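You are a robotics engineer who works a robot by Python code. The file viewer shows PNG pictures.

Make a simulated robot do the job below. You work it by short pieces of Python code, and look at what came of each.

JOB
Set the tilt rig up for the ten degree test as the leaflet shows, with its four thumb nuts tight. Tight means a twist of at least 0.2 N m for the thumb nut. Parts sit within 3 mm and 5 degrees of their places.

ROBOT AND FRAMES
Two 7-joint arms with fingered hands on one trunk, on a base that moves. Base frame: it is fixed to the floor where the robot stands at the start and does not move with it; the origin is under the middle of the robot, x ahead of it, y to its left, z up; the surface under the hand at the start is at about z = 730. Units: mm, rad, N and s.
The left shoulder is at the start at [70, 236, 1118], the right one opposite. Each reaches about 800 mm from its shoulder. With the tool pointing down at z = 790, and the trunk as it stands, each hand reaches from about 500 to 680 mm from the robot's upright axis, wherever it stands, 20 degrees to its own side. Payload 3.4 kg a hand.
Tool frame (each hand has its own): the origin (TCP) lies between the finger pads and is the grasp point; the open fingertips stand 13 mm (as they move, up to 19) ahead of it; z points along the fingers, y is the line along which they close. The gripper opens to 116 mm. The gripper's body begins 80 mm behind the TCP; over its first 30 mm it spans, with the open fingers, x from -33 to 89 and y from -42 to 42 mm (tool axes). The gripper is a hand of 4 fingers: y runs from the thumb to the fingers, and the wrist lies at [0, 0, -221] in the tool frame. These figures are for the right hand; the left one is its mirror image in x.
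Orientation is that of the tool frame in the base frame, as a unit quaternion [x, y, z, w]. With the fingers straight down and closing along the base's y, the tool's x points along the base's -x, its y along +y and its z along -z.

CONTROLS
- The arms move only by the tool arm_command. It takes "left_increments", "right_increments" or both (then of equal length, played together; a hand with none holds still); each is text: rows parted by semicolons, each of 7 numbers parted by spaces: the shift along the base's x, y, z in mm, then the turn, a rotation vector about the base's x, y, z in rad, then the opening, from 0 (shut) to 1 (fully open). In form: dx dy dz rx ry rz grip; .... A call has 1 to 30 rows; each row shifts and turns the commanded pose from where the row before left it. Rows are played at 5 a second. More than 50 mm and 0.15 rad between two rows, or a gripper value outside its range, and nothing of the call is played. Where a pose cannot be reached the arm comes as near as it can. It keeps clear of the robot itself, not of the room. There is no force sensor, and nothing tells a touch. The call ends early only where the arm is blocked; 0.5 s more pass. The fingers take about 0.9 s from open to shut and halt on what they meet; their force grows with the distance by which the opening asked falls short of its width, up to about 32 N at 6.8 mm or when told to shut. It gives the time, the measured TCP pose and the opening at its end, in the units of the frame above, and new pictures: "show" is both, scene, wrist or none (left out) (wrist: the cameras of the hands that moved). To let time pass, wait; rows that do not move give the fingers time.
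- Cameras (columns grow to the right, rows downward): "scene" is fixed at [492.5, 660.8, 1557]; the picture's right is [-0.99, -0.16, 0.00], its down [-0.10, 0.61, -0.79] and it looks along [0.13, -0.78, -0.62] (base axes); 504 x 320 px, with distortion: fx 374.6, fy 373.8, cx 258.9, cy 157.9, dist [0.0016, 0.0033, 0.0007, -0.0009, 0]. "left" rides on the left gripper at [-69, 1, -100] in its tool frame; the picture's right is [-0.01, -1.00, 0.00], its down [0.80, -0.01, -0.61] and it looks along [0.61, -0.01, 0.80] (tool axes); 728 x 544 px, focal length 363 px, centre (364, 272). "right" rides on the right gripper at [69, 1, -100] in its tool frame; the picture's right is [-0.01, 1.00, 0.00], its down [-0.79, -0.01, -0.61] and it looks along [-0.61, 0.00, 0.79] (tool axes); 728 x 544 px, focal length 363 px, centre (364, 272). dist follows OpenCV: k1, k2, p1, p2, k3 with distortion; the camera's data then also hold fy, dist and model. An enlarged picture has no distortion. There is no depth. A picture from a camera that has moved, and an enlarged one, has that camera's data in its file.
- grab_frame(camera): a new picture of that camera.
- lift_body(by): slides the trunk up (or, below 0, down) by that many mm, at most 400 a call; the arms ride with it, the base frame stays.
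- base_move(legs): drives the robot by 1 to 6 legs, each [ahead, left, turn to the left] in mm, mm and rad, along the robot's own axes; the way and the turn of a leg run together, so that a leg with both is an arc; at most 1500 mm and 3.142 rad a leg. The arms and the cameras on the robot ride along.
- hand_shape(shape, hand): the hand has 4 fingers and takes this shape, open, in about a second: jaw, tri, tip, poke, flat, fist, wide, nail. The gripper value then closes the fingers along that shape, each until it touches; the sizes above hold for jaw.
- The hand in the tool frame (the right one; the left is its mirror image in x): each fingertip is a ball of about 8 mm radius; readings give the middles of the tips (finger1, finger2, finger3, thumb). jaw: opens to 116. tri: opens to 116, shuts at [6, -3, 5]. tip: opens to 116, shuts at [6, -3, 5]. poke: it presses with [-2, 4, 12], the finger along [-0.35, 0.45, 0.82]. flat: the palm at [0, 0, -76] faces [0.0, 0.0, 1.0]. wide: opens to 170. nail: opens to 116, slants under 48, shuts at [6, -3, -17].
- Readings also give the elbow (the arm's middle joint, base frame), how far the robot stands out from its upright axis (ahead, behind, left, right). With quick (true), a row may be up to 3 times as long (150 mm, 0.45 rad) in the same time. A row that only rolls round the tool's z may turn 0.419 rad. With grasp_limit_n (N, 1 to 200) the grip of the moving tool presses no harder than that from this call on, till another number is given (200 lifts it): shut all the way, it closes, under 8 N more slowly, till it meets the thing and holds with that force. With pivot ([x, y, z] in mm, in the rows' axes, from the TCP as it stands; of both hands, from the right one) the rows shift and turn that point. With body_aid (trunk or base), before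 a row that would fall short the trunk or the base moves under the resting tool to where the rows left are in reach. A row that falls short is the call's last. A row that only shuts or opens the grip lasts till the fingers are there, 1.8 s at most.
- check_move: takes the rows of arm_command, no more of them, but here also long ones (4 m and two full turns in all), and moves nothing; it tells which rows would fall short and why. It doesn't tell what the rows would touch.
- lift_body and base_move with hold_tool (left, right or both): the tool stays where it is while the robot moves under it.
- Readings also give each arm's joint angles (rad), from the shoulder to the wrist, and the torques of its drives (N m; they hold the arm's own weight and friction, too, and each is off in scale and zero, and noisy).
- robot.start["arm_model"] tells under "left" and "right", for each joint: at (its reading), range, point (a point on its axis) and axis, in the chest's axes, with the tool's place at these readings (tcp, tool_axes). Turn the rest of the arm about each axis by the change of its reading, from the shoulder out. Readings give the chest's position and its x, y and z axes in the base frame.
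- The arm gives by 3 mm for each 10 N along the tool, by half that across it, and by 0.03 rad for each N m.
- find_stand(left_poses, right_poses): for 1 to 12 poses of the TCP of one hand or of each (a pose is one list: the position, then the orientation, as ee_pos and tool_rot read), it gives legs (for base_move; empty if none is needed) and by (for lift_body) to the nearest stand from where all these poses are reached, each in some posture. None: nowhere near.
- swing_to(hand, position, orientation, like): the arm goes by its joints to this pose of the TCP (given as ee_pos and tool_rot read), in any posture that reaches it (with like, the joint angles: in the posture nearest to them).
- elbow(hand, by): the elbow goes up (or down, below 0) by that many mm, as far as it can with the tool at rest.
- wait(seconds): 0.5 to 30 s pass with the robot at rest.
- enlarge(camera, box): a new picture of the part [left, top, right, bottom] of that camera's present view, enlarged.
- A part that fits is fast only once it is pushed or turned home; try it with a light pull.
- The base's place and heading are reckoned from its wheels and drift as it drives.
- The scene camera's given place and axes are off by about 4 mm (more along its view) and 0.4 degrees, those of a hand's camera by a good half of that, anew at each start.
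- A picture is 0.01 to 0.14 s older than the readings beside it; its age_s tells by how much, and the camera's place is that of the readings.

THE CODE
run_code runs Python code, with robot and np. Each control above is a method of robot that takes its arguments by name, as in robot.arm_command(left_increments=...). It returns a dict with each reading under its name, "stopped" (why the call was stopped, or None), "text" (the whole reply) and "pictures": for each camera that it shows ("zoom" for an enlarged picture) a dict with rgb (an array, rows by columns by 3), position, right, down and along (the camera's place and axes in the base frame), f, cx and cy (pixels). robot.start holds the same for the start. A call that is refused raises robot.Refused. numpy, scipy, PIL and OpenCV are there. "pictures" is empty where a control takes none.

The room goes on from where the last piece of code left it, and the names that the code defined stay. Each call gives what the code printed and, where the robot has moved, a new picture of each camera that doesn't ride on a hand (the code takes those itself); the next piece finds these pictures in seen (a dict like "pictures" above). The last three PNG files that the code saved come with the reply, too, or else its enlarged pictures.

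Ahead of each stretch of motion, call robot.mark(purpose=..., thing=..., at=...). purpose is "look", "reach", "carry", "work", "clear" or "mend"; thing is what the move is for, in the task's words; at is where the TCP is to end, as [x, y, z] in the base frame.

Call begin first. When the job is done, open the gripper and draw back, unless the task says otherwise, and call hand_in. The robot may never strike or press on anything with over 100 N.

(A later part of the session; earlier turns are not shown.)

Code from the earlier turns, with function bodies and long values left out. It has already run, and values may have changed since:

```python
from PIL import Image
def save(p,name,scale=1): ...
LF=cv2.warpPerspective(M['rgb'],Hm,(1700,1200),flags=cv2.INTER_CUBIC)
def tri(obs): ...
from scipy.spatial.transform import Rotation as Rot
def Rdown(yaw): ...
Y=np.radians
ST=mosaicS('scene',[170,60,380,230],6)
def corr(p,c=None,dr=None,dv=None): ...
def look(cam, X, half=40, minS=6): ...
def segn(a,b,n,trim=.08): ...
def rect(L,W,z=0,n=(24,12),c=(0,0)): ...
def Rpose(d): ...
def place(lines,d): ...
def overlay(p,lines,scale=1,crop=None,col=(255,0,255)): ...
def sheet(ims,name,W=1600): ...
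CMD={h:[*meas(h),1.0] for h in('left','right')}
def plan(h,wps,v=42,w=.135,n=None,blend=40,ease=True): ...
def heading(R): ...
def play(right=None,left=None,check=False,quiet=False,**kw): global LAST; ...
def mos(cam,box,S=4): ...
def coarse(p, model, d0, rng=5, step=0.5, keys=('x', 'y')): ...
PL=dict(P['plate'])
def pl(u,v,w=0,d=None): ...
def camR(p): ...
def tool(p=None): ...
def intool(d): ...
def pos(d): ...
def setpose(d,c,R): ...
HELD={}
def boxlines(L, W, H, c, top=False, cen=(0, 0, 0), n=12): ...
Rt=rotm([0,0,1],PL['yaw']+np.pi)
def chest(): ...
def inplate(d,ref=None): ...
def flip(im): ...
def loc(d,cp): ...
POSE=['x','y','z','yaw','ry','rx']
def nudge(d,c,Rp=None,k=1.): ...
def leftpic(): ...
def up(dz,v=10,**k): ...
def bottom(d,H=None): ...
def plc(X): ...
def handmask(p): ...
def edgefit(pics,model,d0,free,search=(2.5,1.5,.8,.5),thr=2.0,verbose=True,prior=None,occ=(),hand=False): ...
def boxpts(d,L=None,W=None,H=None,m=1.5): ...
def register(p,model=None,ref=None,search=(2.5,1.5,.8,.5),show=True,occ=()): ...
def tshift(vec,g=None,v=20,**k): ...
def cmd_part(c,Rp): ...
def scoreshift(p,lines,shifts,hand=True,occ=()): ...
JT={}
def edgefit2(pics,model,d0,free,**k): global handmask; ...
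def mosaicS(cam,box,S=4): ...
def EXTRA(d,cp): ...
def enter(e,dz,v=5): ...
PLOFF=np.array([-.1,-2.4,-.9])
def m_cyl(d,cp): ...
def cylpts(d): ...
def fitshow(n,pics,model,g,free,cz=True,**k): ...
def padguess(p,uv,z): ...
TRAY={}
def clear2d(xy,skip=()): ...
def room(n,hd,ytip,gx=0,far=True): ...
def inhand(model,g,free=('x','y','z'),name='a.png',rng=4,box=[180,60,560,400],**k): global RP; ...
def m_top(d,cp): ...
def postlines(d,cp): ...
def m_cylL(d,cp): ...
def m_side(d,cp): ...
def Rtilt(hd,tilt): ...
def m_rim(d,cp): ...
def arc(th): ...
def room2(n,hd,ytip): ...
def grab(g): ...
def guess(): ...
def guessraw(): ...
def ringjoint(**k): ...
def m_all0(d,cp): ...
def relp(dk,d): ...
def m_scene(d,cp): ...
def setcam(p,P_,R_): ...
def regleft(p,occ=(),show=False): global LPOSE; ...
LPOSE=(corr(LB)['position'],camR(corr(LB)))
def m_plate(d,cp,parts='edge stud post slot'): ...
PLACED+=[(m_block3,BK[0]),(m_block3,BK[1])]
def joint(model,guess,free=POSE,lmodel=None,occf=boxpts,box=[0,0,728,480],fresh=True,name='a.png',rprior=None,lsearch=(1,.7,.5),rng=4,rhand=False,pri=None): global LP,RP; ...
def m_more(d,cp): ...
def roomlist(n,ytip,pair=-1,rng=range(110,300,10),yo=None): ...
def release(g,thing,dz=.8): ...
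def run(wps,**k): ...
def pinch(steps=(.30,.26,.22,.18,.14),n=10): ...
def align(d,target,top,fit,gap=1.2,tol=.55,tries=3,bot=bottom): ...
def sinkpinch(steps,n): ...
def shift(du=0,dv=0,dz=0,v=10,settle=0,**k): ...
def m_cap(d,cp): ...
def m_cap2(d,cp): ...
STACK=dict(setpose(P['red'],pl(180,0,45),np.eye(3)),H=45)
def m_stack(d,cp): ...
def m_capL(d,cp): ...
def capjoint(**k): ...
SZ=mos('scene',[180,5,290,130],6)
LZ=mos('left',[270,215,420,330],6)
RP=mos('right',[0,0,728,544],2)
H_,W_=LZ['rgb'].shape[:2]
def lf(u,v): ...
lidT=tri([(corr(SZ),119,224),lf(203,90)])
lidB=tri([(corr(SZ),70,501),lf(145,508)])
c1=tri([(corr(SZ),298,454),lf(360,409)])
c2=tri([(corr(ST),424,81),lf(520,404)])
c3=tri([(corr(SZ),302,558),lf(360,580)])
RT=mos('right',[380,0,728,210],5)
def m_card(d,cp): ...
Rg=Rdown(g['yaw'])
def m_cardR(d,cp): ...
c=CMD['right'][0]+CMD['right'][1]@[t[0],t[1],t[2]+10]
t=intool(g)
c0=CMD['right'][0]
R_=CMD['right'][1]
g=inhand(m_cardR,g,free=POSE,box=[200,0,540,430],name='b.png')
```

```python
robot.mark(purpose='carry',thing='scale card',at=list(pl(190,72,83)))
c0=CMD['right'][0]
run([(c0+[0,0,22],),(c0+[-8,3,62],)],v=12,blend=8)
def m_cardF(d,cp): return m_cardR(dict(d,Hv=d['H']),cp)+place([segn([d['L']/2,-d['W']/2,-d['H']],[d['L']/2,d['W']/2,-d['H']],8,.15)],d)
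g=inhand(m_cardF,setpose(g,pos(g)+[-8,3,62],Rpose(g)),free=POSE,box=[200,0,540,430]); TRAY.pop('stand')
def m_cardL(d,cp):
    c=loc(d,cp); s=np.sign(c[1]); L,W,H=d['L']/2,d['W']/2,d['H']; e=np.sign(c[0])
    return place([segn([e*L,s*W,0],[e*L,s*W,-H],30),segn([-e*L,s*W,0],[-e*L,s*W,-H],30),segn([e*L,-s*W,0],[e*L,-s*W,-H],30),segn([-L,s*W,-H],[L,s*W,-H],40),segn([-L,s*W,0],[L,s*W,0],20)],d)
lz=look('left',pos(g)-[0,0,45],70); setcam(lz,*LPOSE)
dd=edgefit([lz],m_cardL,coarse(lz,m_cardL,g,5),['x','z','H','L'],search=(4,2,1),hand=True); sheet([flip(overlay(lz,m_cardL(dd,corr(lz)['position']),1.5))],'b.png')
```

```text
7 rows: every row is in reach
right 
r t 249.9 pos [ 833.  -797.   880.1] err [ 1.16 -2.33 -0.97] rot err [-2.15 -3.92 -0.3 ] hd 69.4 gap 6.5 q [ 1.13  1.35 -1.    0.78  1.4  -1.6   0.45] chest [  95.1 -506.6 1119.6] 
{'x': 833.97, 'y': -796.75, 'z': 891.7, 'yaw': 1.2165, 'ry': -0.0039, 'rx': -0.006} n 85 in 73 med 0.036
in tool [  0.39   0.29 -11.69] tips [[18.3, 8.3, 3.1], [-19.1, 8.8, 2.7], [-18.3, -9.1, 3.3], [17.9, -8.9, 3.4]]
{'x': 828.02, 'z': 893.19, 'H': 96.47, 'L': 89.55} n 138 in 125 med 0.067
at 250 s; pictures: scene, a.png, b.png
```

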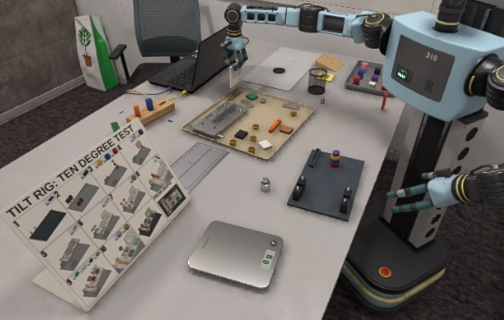

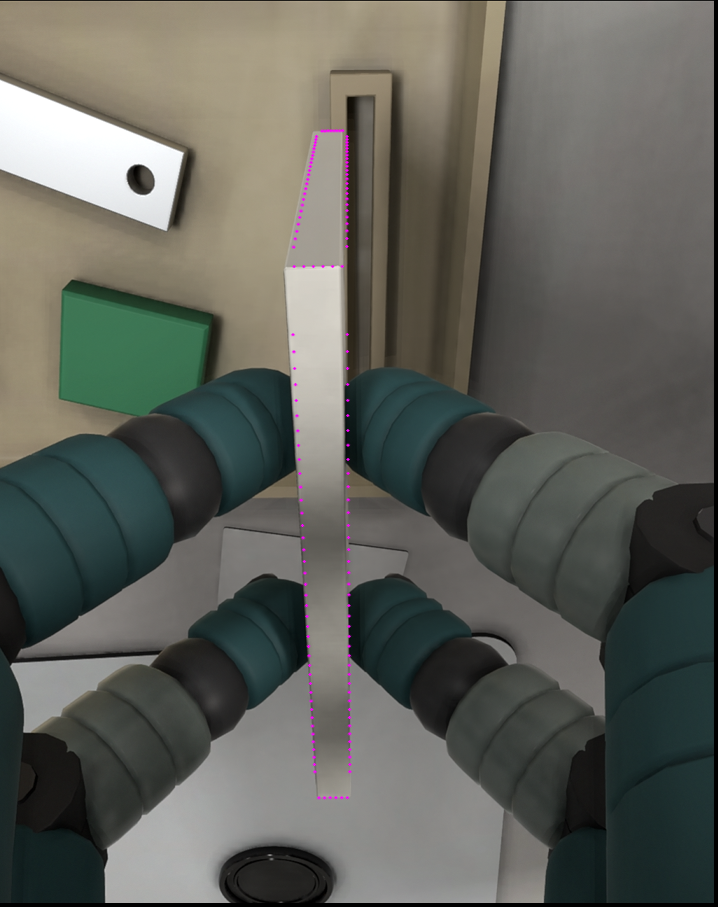

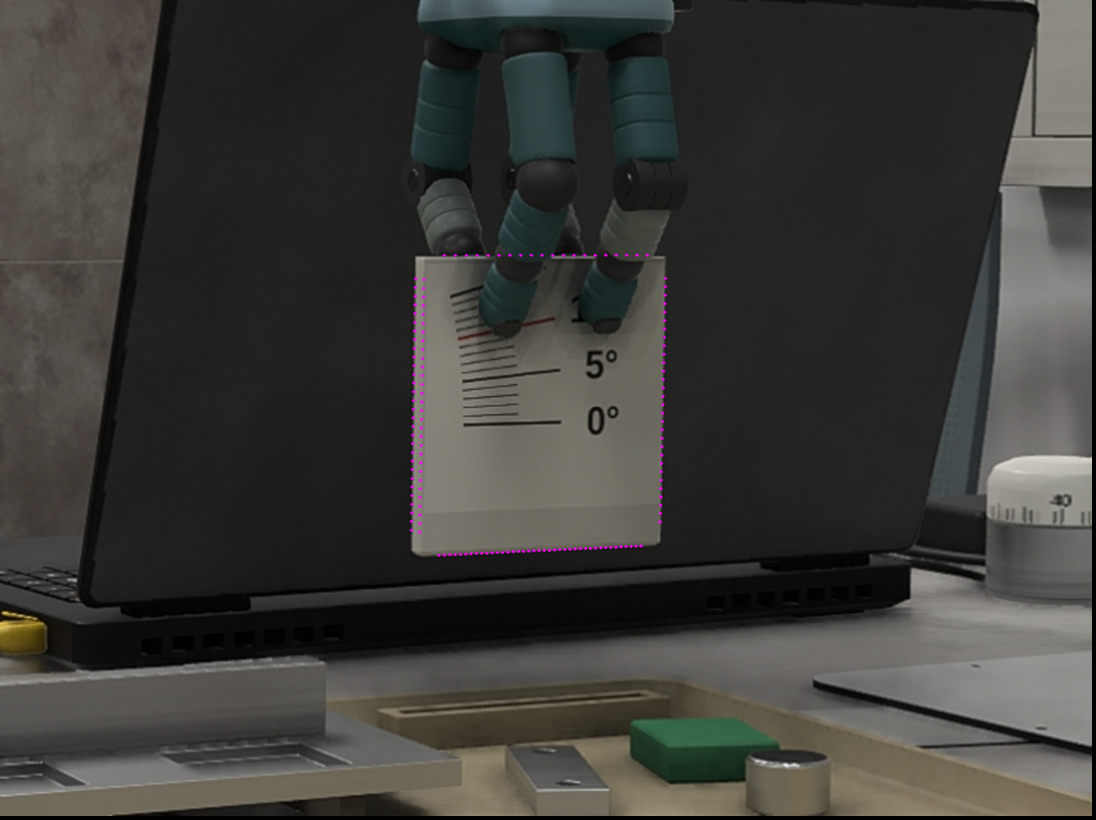

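```python
g['H']=96; g['L']=89.9
g=edgefit([RP],m_cardF,g,POSE,thr=1,search=(1,.7,.5)); grab(g); print(HELD['t'],Rot.from_matrix(HELD['R']).as_euler('ZYX')); HELD['R']=tool()[1].T@Rpose(g)
PLACED.append((m_stack,STACK))
c,R=cmd_part(pl(190.1,72,12+96+5)+PLOFF,Rt); print(c,heading(R))
run([([700,-620,885],Rdown(Y(73))),(c+[45,-10,35],R),(c+[0,0,18],R),(c,R)],blend=30,v=38)
def cardjoint(**k): return joint(m_cardF,guessraw(),lmodel=m_cardL,rng=1,box=[100,0,628,480],**k)
d=cardjoint(); print(plc(bottom(d)))
```

```text
{'x': 833.75, 'y': -796.63, 'z': 891.72, 'yaw': 1.2241, 'ry': -0.0026, 'rx': -0.0141} n 135 in 115 med 0.072
[  0.42   0.04 -11.7 ] [-0.01  0.    3.13]
[ 457.   -389.11  842.73] 77.91468759046857
17 rows: every row is in reach
right 
r t 254.2 pos [ 454.7 -390.   843.4] err [-2.3  -0.89  0.67] rot err [-2.48  2.89 -1.59] hd 77.8 gap 5.9 q [ 1.07  0.86 -1.24  2.23  1.29 -1.71  2.2 ] chest [  94.2 -505.2 1116.8] 
{'x': 457.59, 'y': -389.0, 'z': 855.87, 'yaw': 1.3538, 'ry': 0.0111, 'rx': 0.0145} n 142 in 141 med 0.019
{'x': 454.63, 'y': -389.29, 'z': 855.75, 'yaw': 1.3484, 'ry': 0.0117, 'rx': 0.0094} n 247 in 181 med 0.090
 shift [-2.96 -0.3  -0.12] pose [193.6   69.88 113.42] [-21.87  11.65   9.36] in tool [  1.13   0.29 -12.92]
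[194.7   68.96  17.43]
at 254 s; pictures: scene, a.png
```

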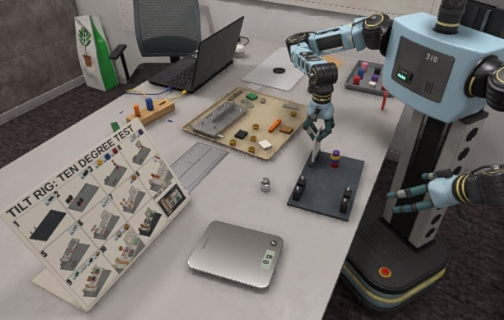

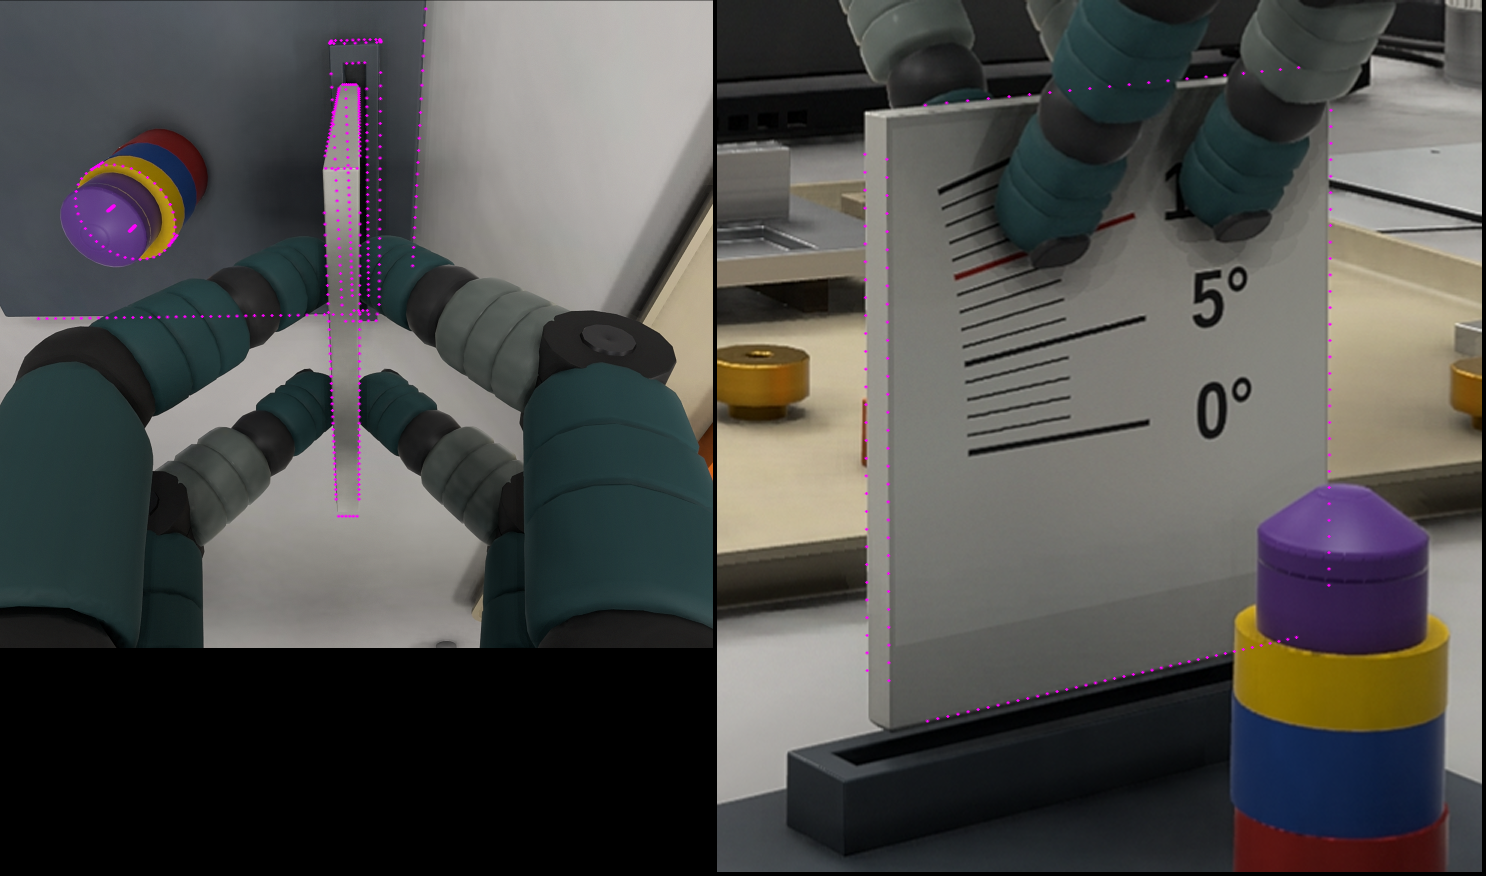

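```python
def stereo(rmodel,lmodel,d,free=POSE,occf=boxpts,search=(1.5,1,.7,.5),name='a.png',**k):
    # after joint(): fix the right camera on the plate, then fit the part freely in both pictures
    dr=JT['dr']; RP.pop('dv',None); q=corr(RP); T=Rpose(JT['d'])@Rpose(dr).T
    setcam(RP,pos(JT['d'])+T@(q['position']-pos(dr)),T@camR(q))
    e=edgefit([RP],m_scene,PL,POSE,search=(.8,.5),thr=1,prior=dict(x=.7,y=.7,z=.7,yaw=.003,rx=.003,ry=.003),verbose=False,occ=[occf(d)],hand=True)
    T=Rpose(PL)@Rpose(e).T; q=corr(RP); setcam(RP,pos(PL)+T@(q['position']-pos(e)),T@camR(q))
    cr=corr(RP)['position']; RP['occ']=[]; LP['occ']=[]
    mm=lambda e,cp: rmodel(e,cp) if np.linalg.norm(cp-cr)<1 else lmodel(e,cp)
    d=edgefit([RP,LP],mm,d,free,thr=1,search=search,**k); print(' stereo',*inplate(d))
    sheet([overlay(RP,rmodel(d,cr),.6,150),flip(overlay(LP,lmodel(d,corr(LP)['position']),1.4,100))],name,2200)
    return d
d=stereo(m_cardF,m_cardL,d,free=POSE+['H','L']); print(plc(bottom(d)))
```

```text
{'x': 454.77, 'y': -389.11, 'z': 855.55, 'yaw': 1.3482, 'ry': 0.0122, 'rx': 0.0106, 'H': 95.8, 'L': 89.4} n 283 in 262 med 0.043
 stereo [193.39  69.99 113.21] [-22.16  12.2   10.58]
[194.54  68.95  17.43]
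at 254 s; pictures: a.png
```

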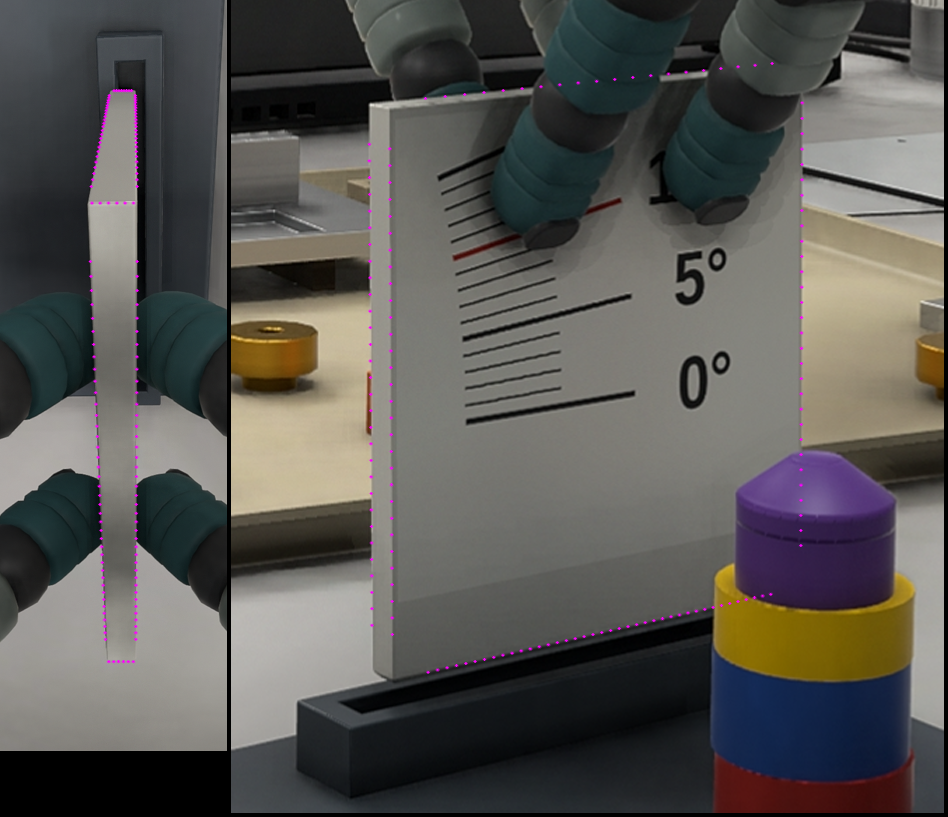

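```python
def fix(d,ptnow,target,Rp,k=1.,v=3,settle=1):
    dR=Rot.from_rotvec(k*Rot.from_matrix(Rp@Rpose(d).T).as_rotvec()).as_matrix()
    tcp=pos(d)-CMD['right'][1]@HELD['t']
    c=CMD['right'][0]+(np.array(target)+dR@(tcp-ptnow)-tcp)
    pp=plan('right',[(c,dR@CMD['right'][1])],v=v,w=.02,ease=False); return play(pp+[pp[-1]]*settle,quiet=True)
HELD['d']=dict(HELD['d'],H=95.8,L=89.5); grab(dict(JT['dr'],H=95.8,L=89.5)); HELD['R']=tool()[1].T@Rpose(JT['dr'])
fix(d,bottom(d),pl(190.1,72,14.2),Rt,k=.85)
d=cardjoint(); d=stereo(m_cardF,m_cardL,d); print(plc(bottom(d)))
```

```text
{'x': 462.3, 'y': -385.04, 'z': 851.8, 'yaw': 1.3721, 'ry': 0.0015, 'rx': 0.0073} n 142 in 142 med 0.022
{'x': 459.47, 'y': -386.72, 'z': 851.62, 'yaw': 1.3673, 'ry': 0.0025, 'rx': 0.0049} n 231 in 197 med 0.050
 shift [-2.83 -1.68 -0.17] pose [190.11  74.12 109.29] [-2.99  2.49  4.86] in tool [  1.32   0.35 -12.88]
{'x': 459.54, 'y': -386.8, 'z': 850.72, 'yaw': 1.3676, 'ry': 0.0029, 'rx': 0.005} n 278 in 256 med 0.043
 stereo [190.17  74.2  108.39] [-2.76  2.85  5.04]
[190.45  73.72  12.59]
at 255 s; pictures: scene, a.png
```

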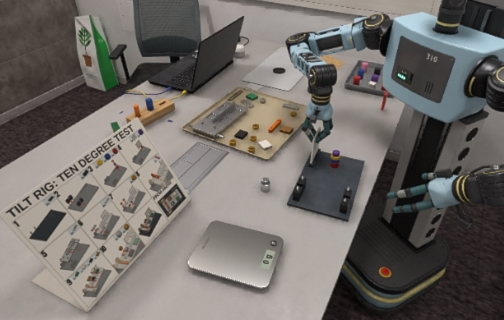

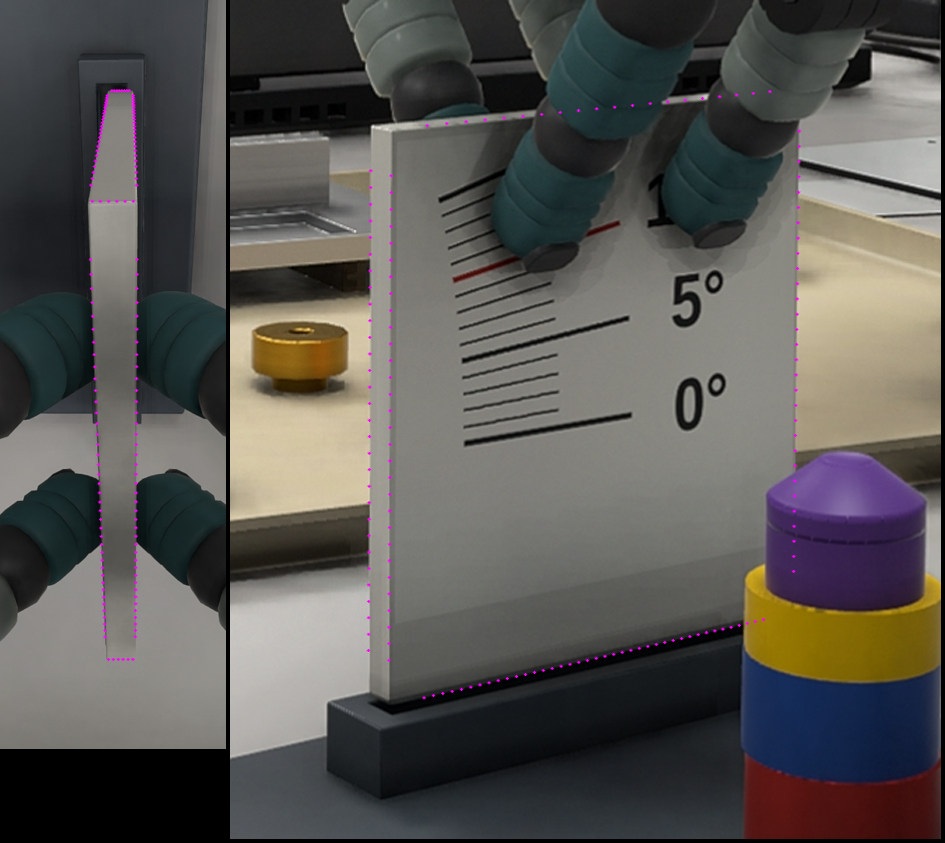

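```python
robot.mark(purpose='carry',thing='scale card',at=list(map(float,CMD['right'][0]-[0,0,12])))
shift(-.3,-1.6,.3,settle=1)
d=cardjoint(); d=stereo(m_cardF,m_cardL,d); print(plc(bottom(d)))
```

```text
r t 255.6 pos [ 459.7 -386.9  838.5] err [ 1.23 -1.46 -1.3 ] rot err [ 0.73 -0.12 -2.11] hd 78.9 gap 5.9 q [ 1.07  0.85 -1.25  2.22  1.27 -1.7   2.18] chest [  94.2 -505.2 1116.8] 
{'x': 458.95, 'y': -386.52, 'z': 850.82, 'yaw': 1.3715, 'ry': -0.0007, 'rx': -0.0012} n 145 in 142 med 0.025
{'x': 458.11, 'y': -386.18, 'z': 850.93, 'yaw': 1.3672, 'ry': 0.0013, 'rx': -0.0024} n 229 in 181 med 0.063
 shift [-0.84  0.35  0.11] pose [189.85  72.67 108.6 ] [-3.15  1.27 -2.35] in tool [  1.21   0.26 -12.31]
{'x': 458.11, 'y': -386.14, 'z': 850.91, 'yaw': 1.3674, 'ry': 0.002, 'rx': -0.0027} n 283 in 263 med 0.045
 stereo [189.82  72.67 108.57] [-2.88  2.05 -2.73]
[190.02  72.93  12.77]
at 256 s; pictures: scene, a.png
```

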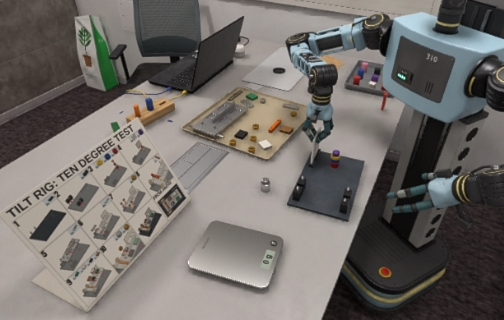

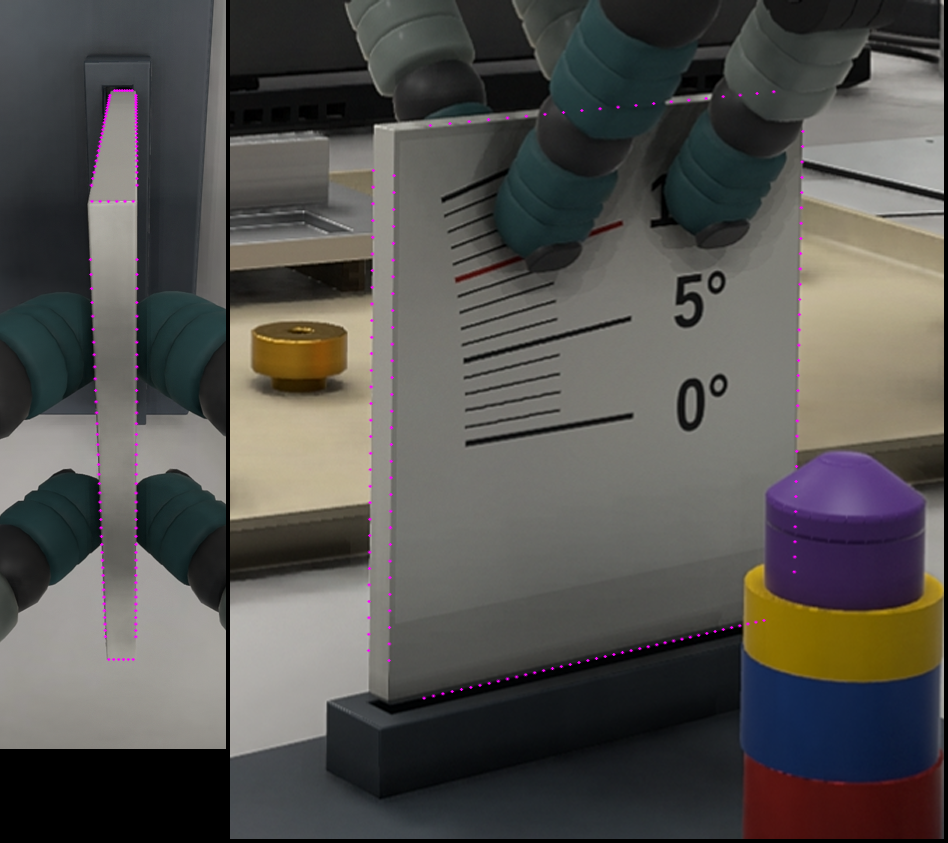

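```python
shift(0,-.9,0,settle=1)
d=cardjoint(); d=stereo(m_cardF,m_cardL,d); print(plc(bottom(d)))
```

```text
r t 256.1 pos [ 459.2 -387.   838.2] err [ 1.61 -1.74 -1.6 ] rot err [ 0.73 -0.12 -2.11] hd 78.9 gap 5.8 q [ 1.07  0.85 -1.25  2.23  1.27 -1.7   2.18] chest [  94.2 -505.2 1116.8] 
{'x': 459.85, 'y': -385.62, 'z': 850.98, 'yaw': 1.3719, 'ry': -0.0039, 'rx': -0.0027} n 145 in 142 med 0.020
{'x': 457.34, 'y': -386.14, 'z': 851.46, 'yaw': 1.3671, 'ry': -0.003, 'rx': -0.0065} n 225 in 182 med 0.083
 shift [-2.51 -0.53  0.48] pose [189.97  71.91 109.12] [-3.2  -2.99 -6.51] in tool [  1.34   0.19 -13.  ]
{'x': 457.39, 'y': -386.21, 'z': 850.53, 'yaw': 1.3675, 'ry': -0.0026, 'rx': -0.0071} n 281 in 262 med 0.052
 stereo [190.03  71.98 108.19] [-2.83 -2.58 -7.08]
[189.78  72.66  12.39]
at 256 s; pictures: scene, a.png
```

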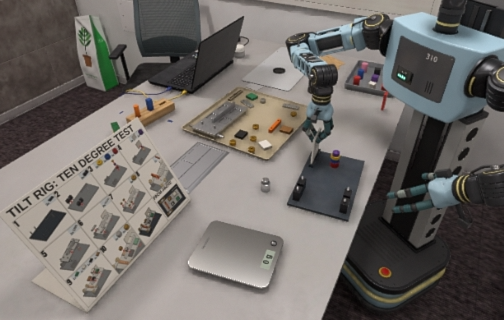

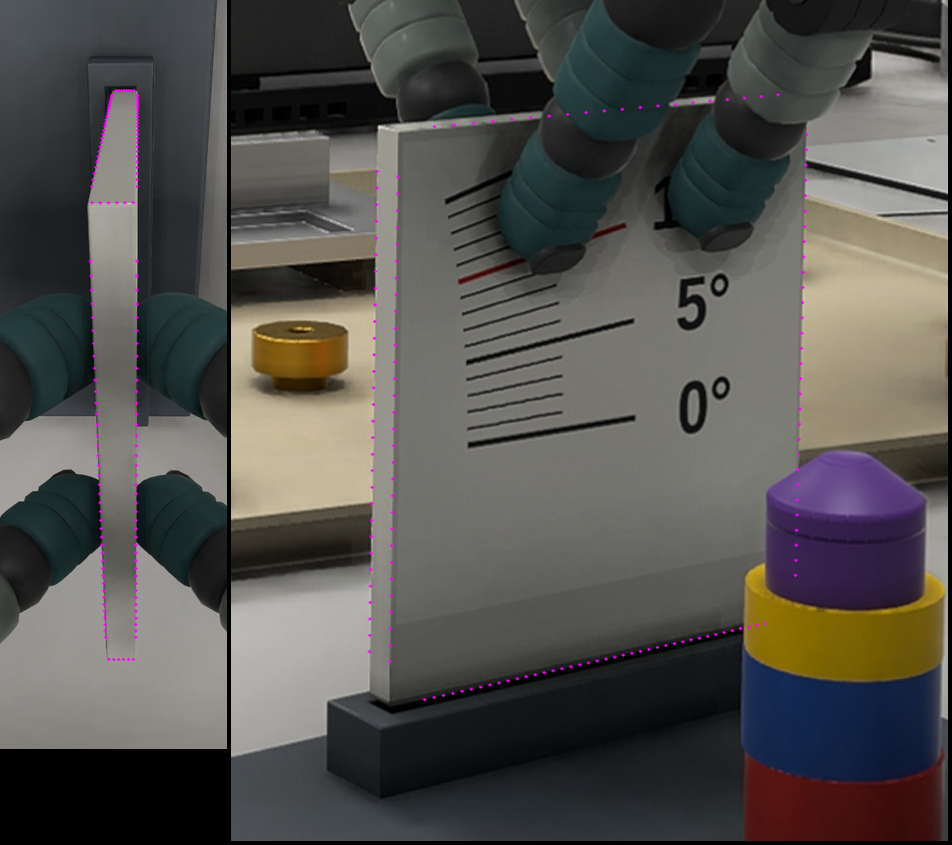

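```python
a=look('left',pl(235,72,12),14); b=look('right',pl(145,72,12),14)
sheet([flip(Image.fromarray(a['rgb'])) if False else a['rgb'][::-1,::-1],b['rgb']],'a.png',2000)
```

```text
at 256 s; pictures: a.png
```

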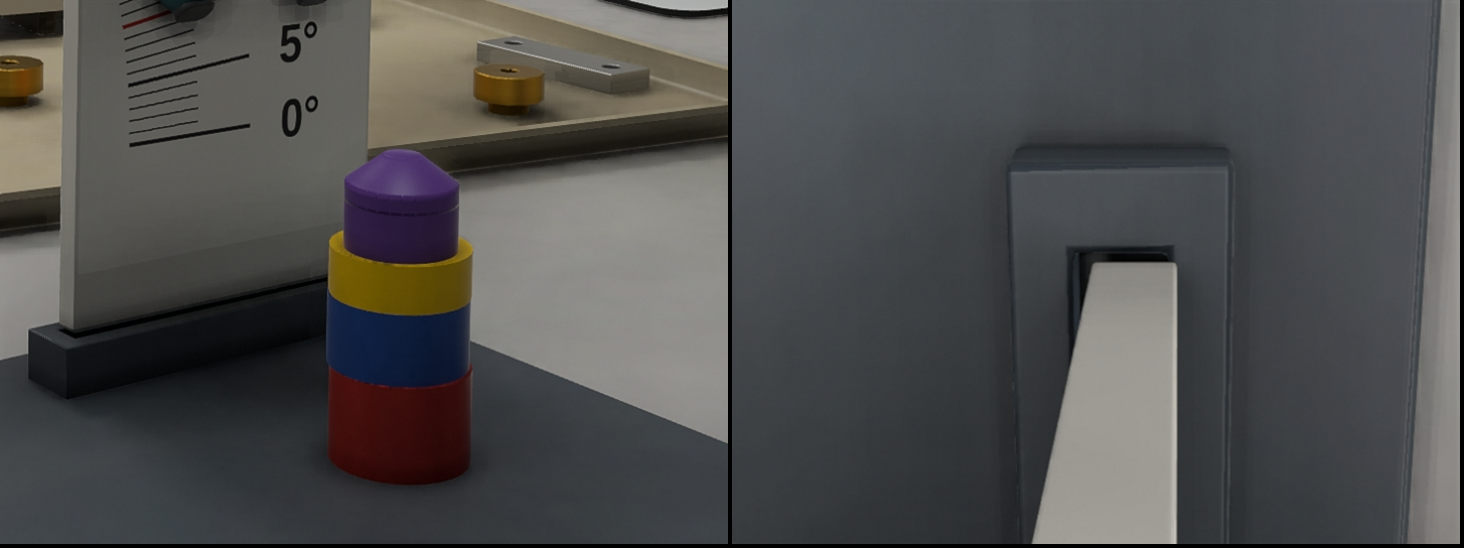

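```python
shift(0,-.9,.6,settle=1)
d=cardjoint(); d=stereo(m_cardF,m_cardL,d); print(plc(bottom(d)))
b=look('right',pl(145,72,12),14); Image.fromarray(b['rgb']).save('b.png')
```

```text
r t 256.5 pos [ 458.3 -386.5  838.7] err [ 1.6  -1.42 -1.7 ] rot err [ 0.73 -0.12 -2.11] hd 78.9 gap 5.8 q [ 1.07  0.85 -1.25  2.23  1.27 -1.7   2.18] chest [  94.3 -505.2 1116.8] 
{'x': 459.49, 'y': -385.7, 'z': 851.73, 'yaw': 1.3722, 'ry': -0.0031, 'rx': -0.0034} n 141 in 139 med 0.023
{'x': 457.0, 'y': -386.34, 'z': 851.49, 'yaw': 1.3677, 'ry': -0.0033, 'rx': -0.0065} n 223 in 148 med 0.101
 shift [-2.49 -0.64 -0.24] pose [190.24  71.62 109.16] [-2.58 -3.29 -6.5 ] in tool [  1.49   0.22 -13.63]
{'x': 456.97, 'y': -386.37, 'z': 850.58, 'yaw': 1.3676, 'ry': -0.0025, 'rx': -0.0081} n 282 in 262 med 0.055
 stereo [190.26  71.6  108.25] [-2.7  -2.48 -8.09]
[190.03  72.38  12.45]
at 257 s; pictures: scene, a.png, b.png
```

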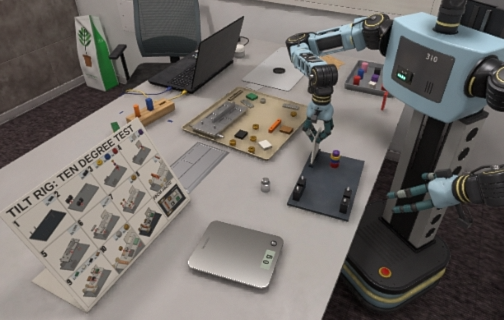

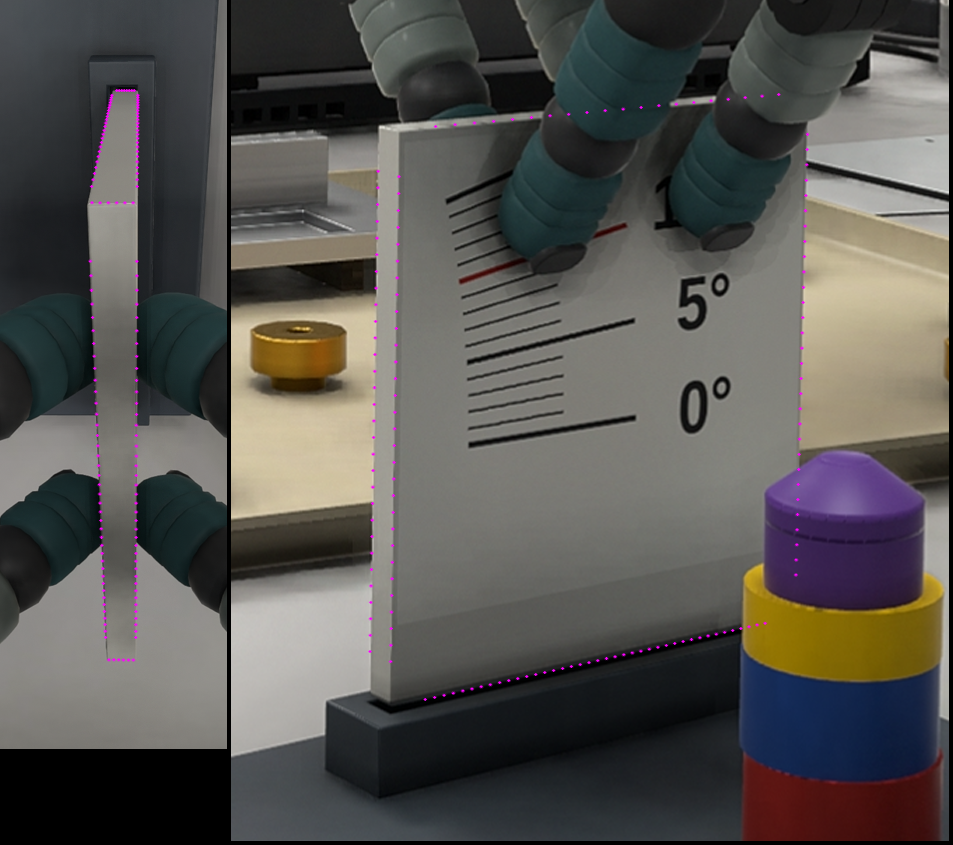

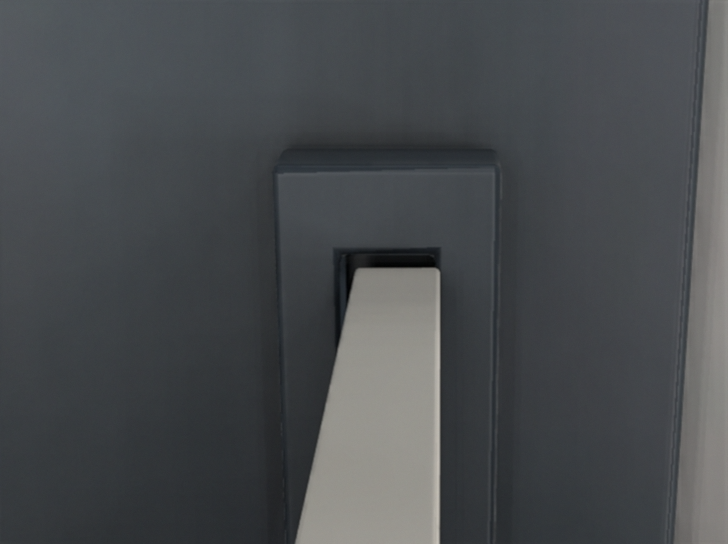

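```python
enter((0,-.4),5,v=2.5)
d=cardjoint(); d=stereo(m_cardF,m_cardL,d); print(plc(bottom(d)))
b=look('right',pl(145,72,12),14); Image.fromarray(b['rgb']).save('b.png')
```

```text
r t 257.6 pos [ 459.2 -386.   833. ] err [ 2.89 -1.   -2.4 ] rot err [ 0.73 -0.12 -2.11] hd 78.9 gap 5.8 q [ 1.06  0.85 -1.26  2.22  1.25 -1.69  2.18] chest [  94.2 -505.2 1116.8] 
{'x': 460.2, 'y': -385.37, 'z': 846.63, 'yaw': 1.371, 'ry': -0.0009, 'rx': -0.0026} n 142 in 141 med 0.036
{'x': 456.25, 'y': -386.15, 'z': 847.59, 'yaw': 1.3669, 'ry': -0.0019, 'rx': -0.0085} n 230 in 188 med 0.089
 shift [-3.94 -0.78  0.96] pose [190.19  70.85 105.25] [-3.41 -1.9  -8.48] in tool [  1.57   0.22 -14.06]
{'x': 456.28, 'y': -386.13, 'z': 847.51, 'yaw': 1.3677, 'ry': -0.0009, 'rx': -0.0096} n 273 in 256 med 0.057
 stereo [190.17  70.87 105.18] [-2.59 -0.88 -9.62]
[190.09  71.79   9.38]
at 258 s; pictures: scene, a.png, b.png
```

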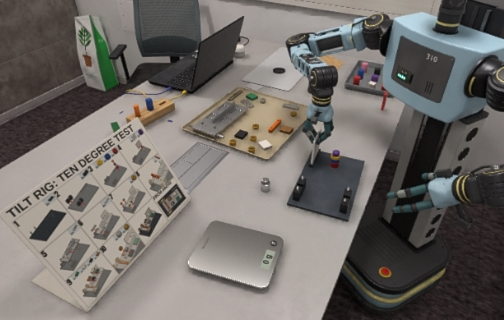

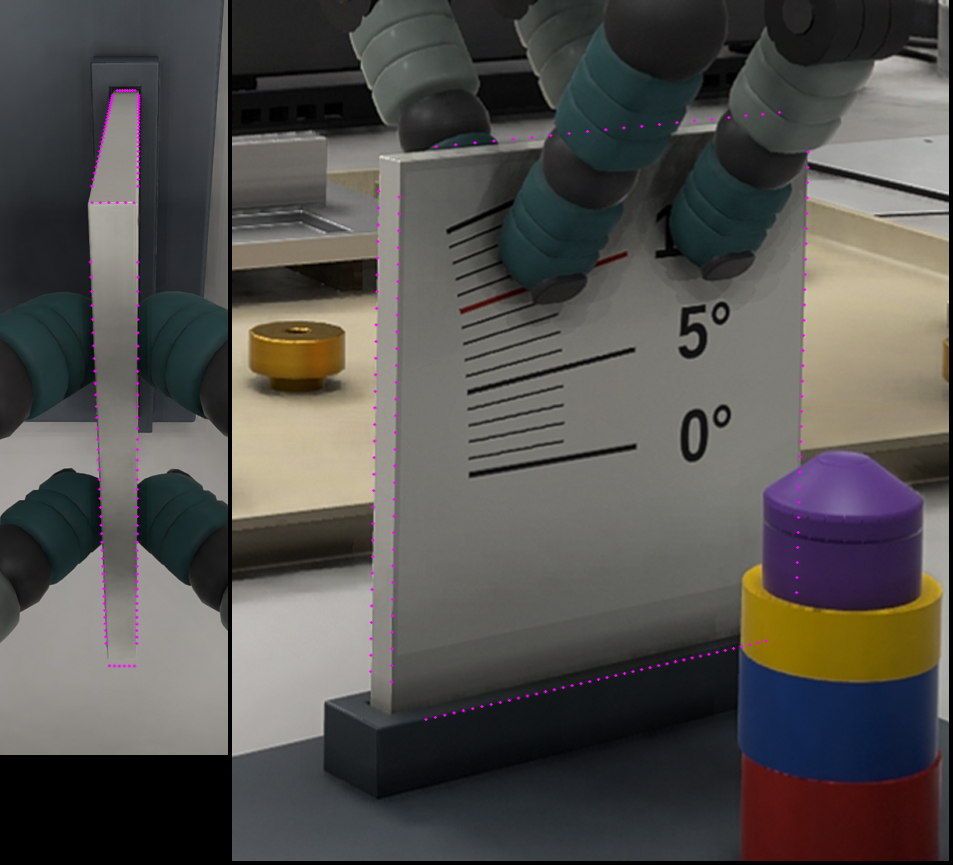

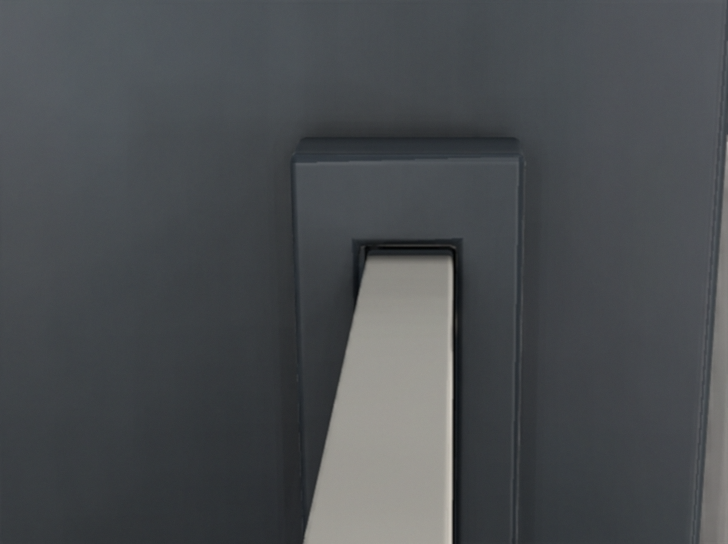

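```python
shift(0,1.0,-9.9,v=4,settle=1)
d=cardjoint(); d=stereo(m_cardF,m_cardL,d); print(plc(bottom(d)))
```

```text
r t 258.5 pos [ 458.2 -386.6  825.8] err [ 0.91 -1.4   0.3 ] rot err [-0.82 -1.39 -2.12] hd 78.9 gap 5.9 q [ 1.04  0.85 -1.27  2.22  1.23 -1.68  2.17] chest [  93.8 -505.2 1117. ] 
{'x': 458.53, 'y': -385.65, 'z': 841.69, 'yaw': 1.3716, 'ry': 0.0186, 'rx': -0.0125} n 142 in 106 med 0.065
{'x': 455.99, 'y': -385.9, 'z': 840.14, 'yaw': 1.3685, 'ry': 0.0111, 'rx': -0.0169} n 220 in 167 med 0.099
 shift [-2.54 -0.25 -1.55] pose [190.    70.55  97.81] [ -1.85  11.11 -16.86] in tool [  1.76   0.14 -15.12]
{'x': 455.73, 'y': -385.99, 'z': 840.01, 'yaw': 1.3682, 'ry': 0.0033, 'rx': -0.0169} n 272 in 212 med 0.085
 stereo [190.14  70.3   97.68] [ -2.11   3.34 -16.9 ]
[190.47  71.92   1.89]
at 258 s; pictures: scene, a.png
```

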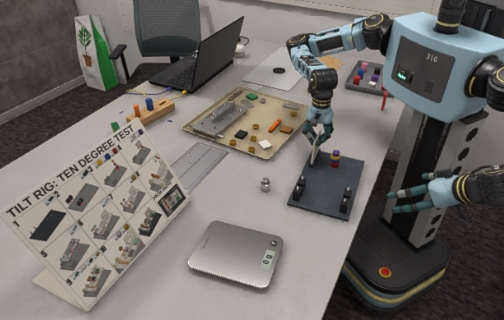

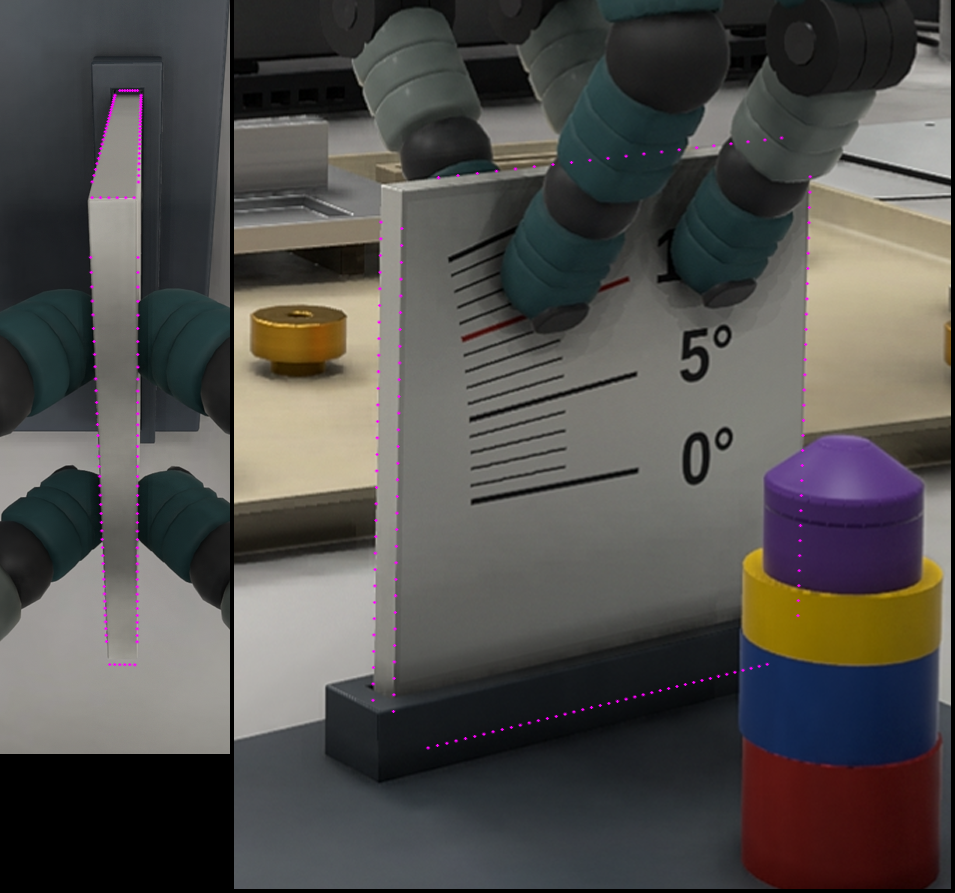

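```python
robot.mark(purpose='clear',thing='scale card',at=list(map(float,CMD['right'][0]+[0,0,60])))
c0=CMD['right'][0]
play([[c0+[0,0,.8],CMD['right'][1],.12],[c0+[0,0,1.5],CMD['right'][1],.25]])
d=joint(m_cardF,d,lmodel=m_cardL,rng=3,box=[100,0,628,480]); d=stereo(m_cardF,m_cardL,d); print(plc(bottom(d)))
Image.fromarray(LF).save('b.png')
```

```text
r t 259.8 pos [ 458.8 -386.7  826.5] err [ 1.51 -1.5  -0.5 ] rot err [ 0.73 -0.12 -2.11] hd 78.9 gap 27.0 q [ 1.04  0.86 -1.27  2.22  1.23 -1.68  2.17] chest [  94.2 -505.3 1116.8] 
{'x': 458.78, 'y': -384.28, 'z': 840.19, 'yaw': 1.3692, 'ry': 0.002, 'rx': 0.0006} n 142 in 140 med 0.022
{'x': 456.62, 'y': -386.12, 'z': 839.99, 'yaw': 1.3671, 'ry': 0.002, 'rx': -0.0068} n 225 in 141 med 0.145
 shift [-2.16 -1.84 -0.19] pose [190.09  71.2   97.66] [-3.22  1.98 -6.75] in tool [  2.52  -0.14 -14.31]
{'x': 456.61, 'y': -385.92, 'z': 840.0, 'yaw': 1.367, 'ry': 0.0068, 'rx': -0.0074} n 265 in 229 med 0.064
 stereo [189.89  71.16  97.66] [-3.33  6.85 -7.45]
[190.55  71.87   1.87]
at 260 s; pictures: scene, a.png, b.png
```

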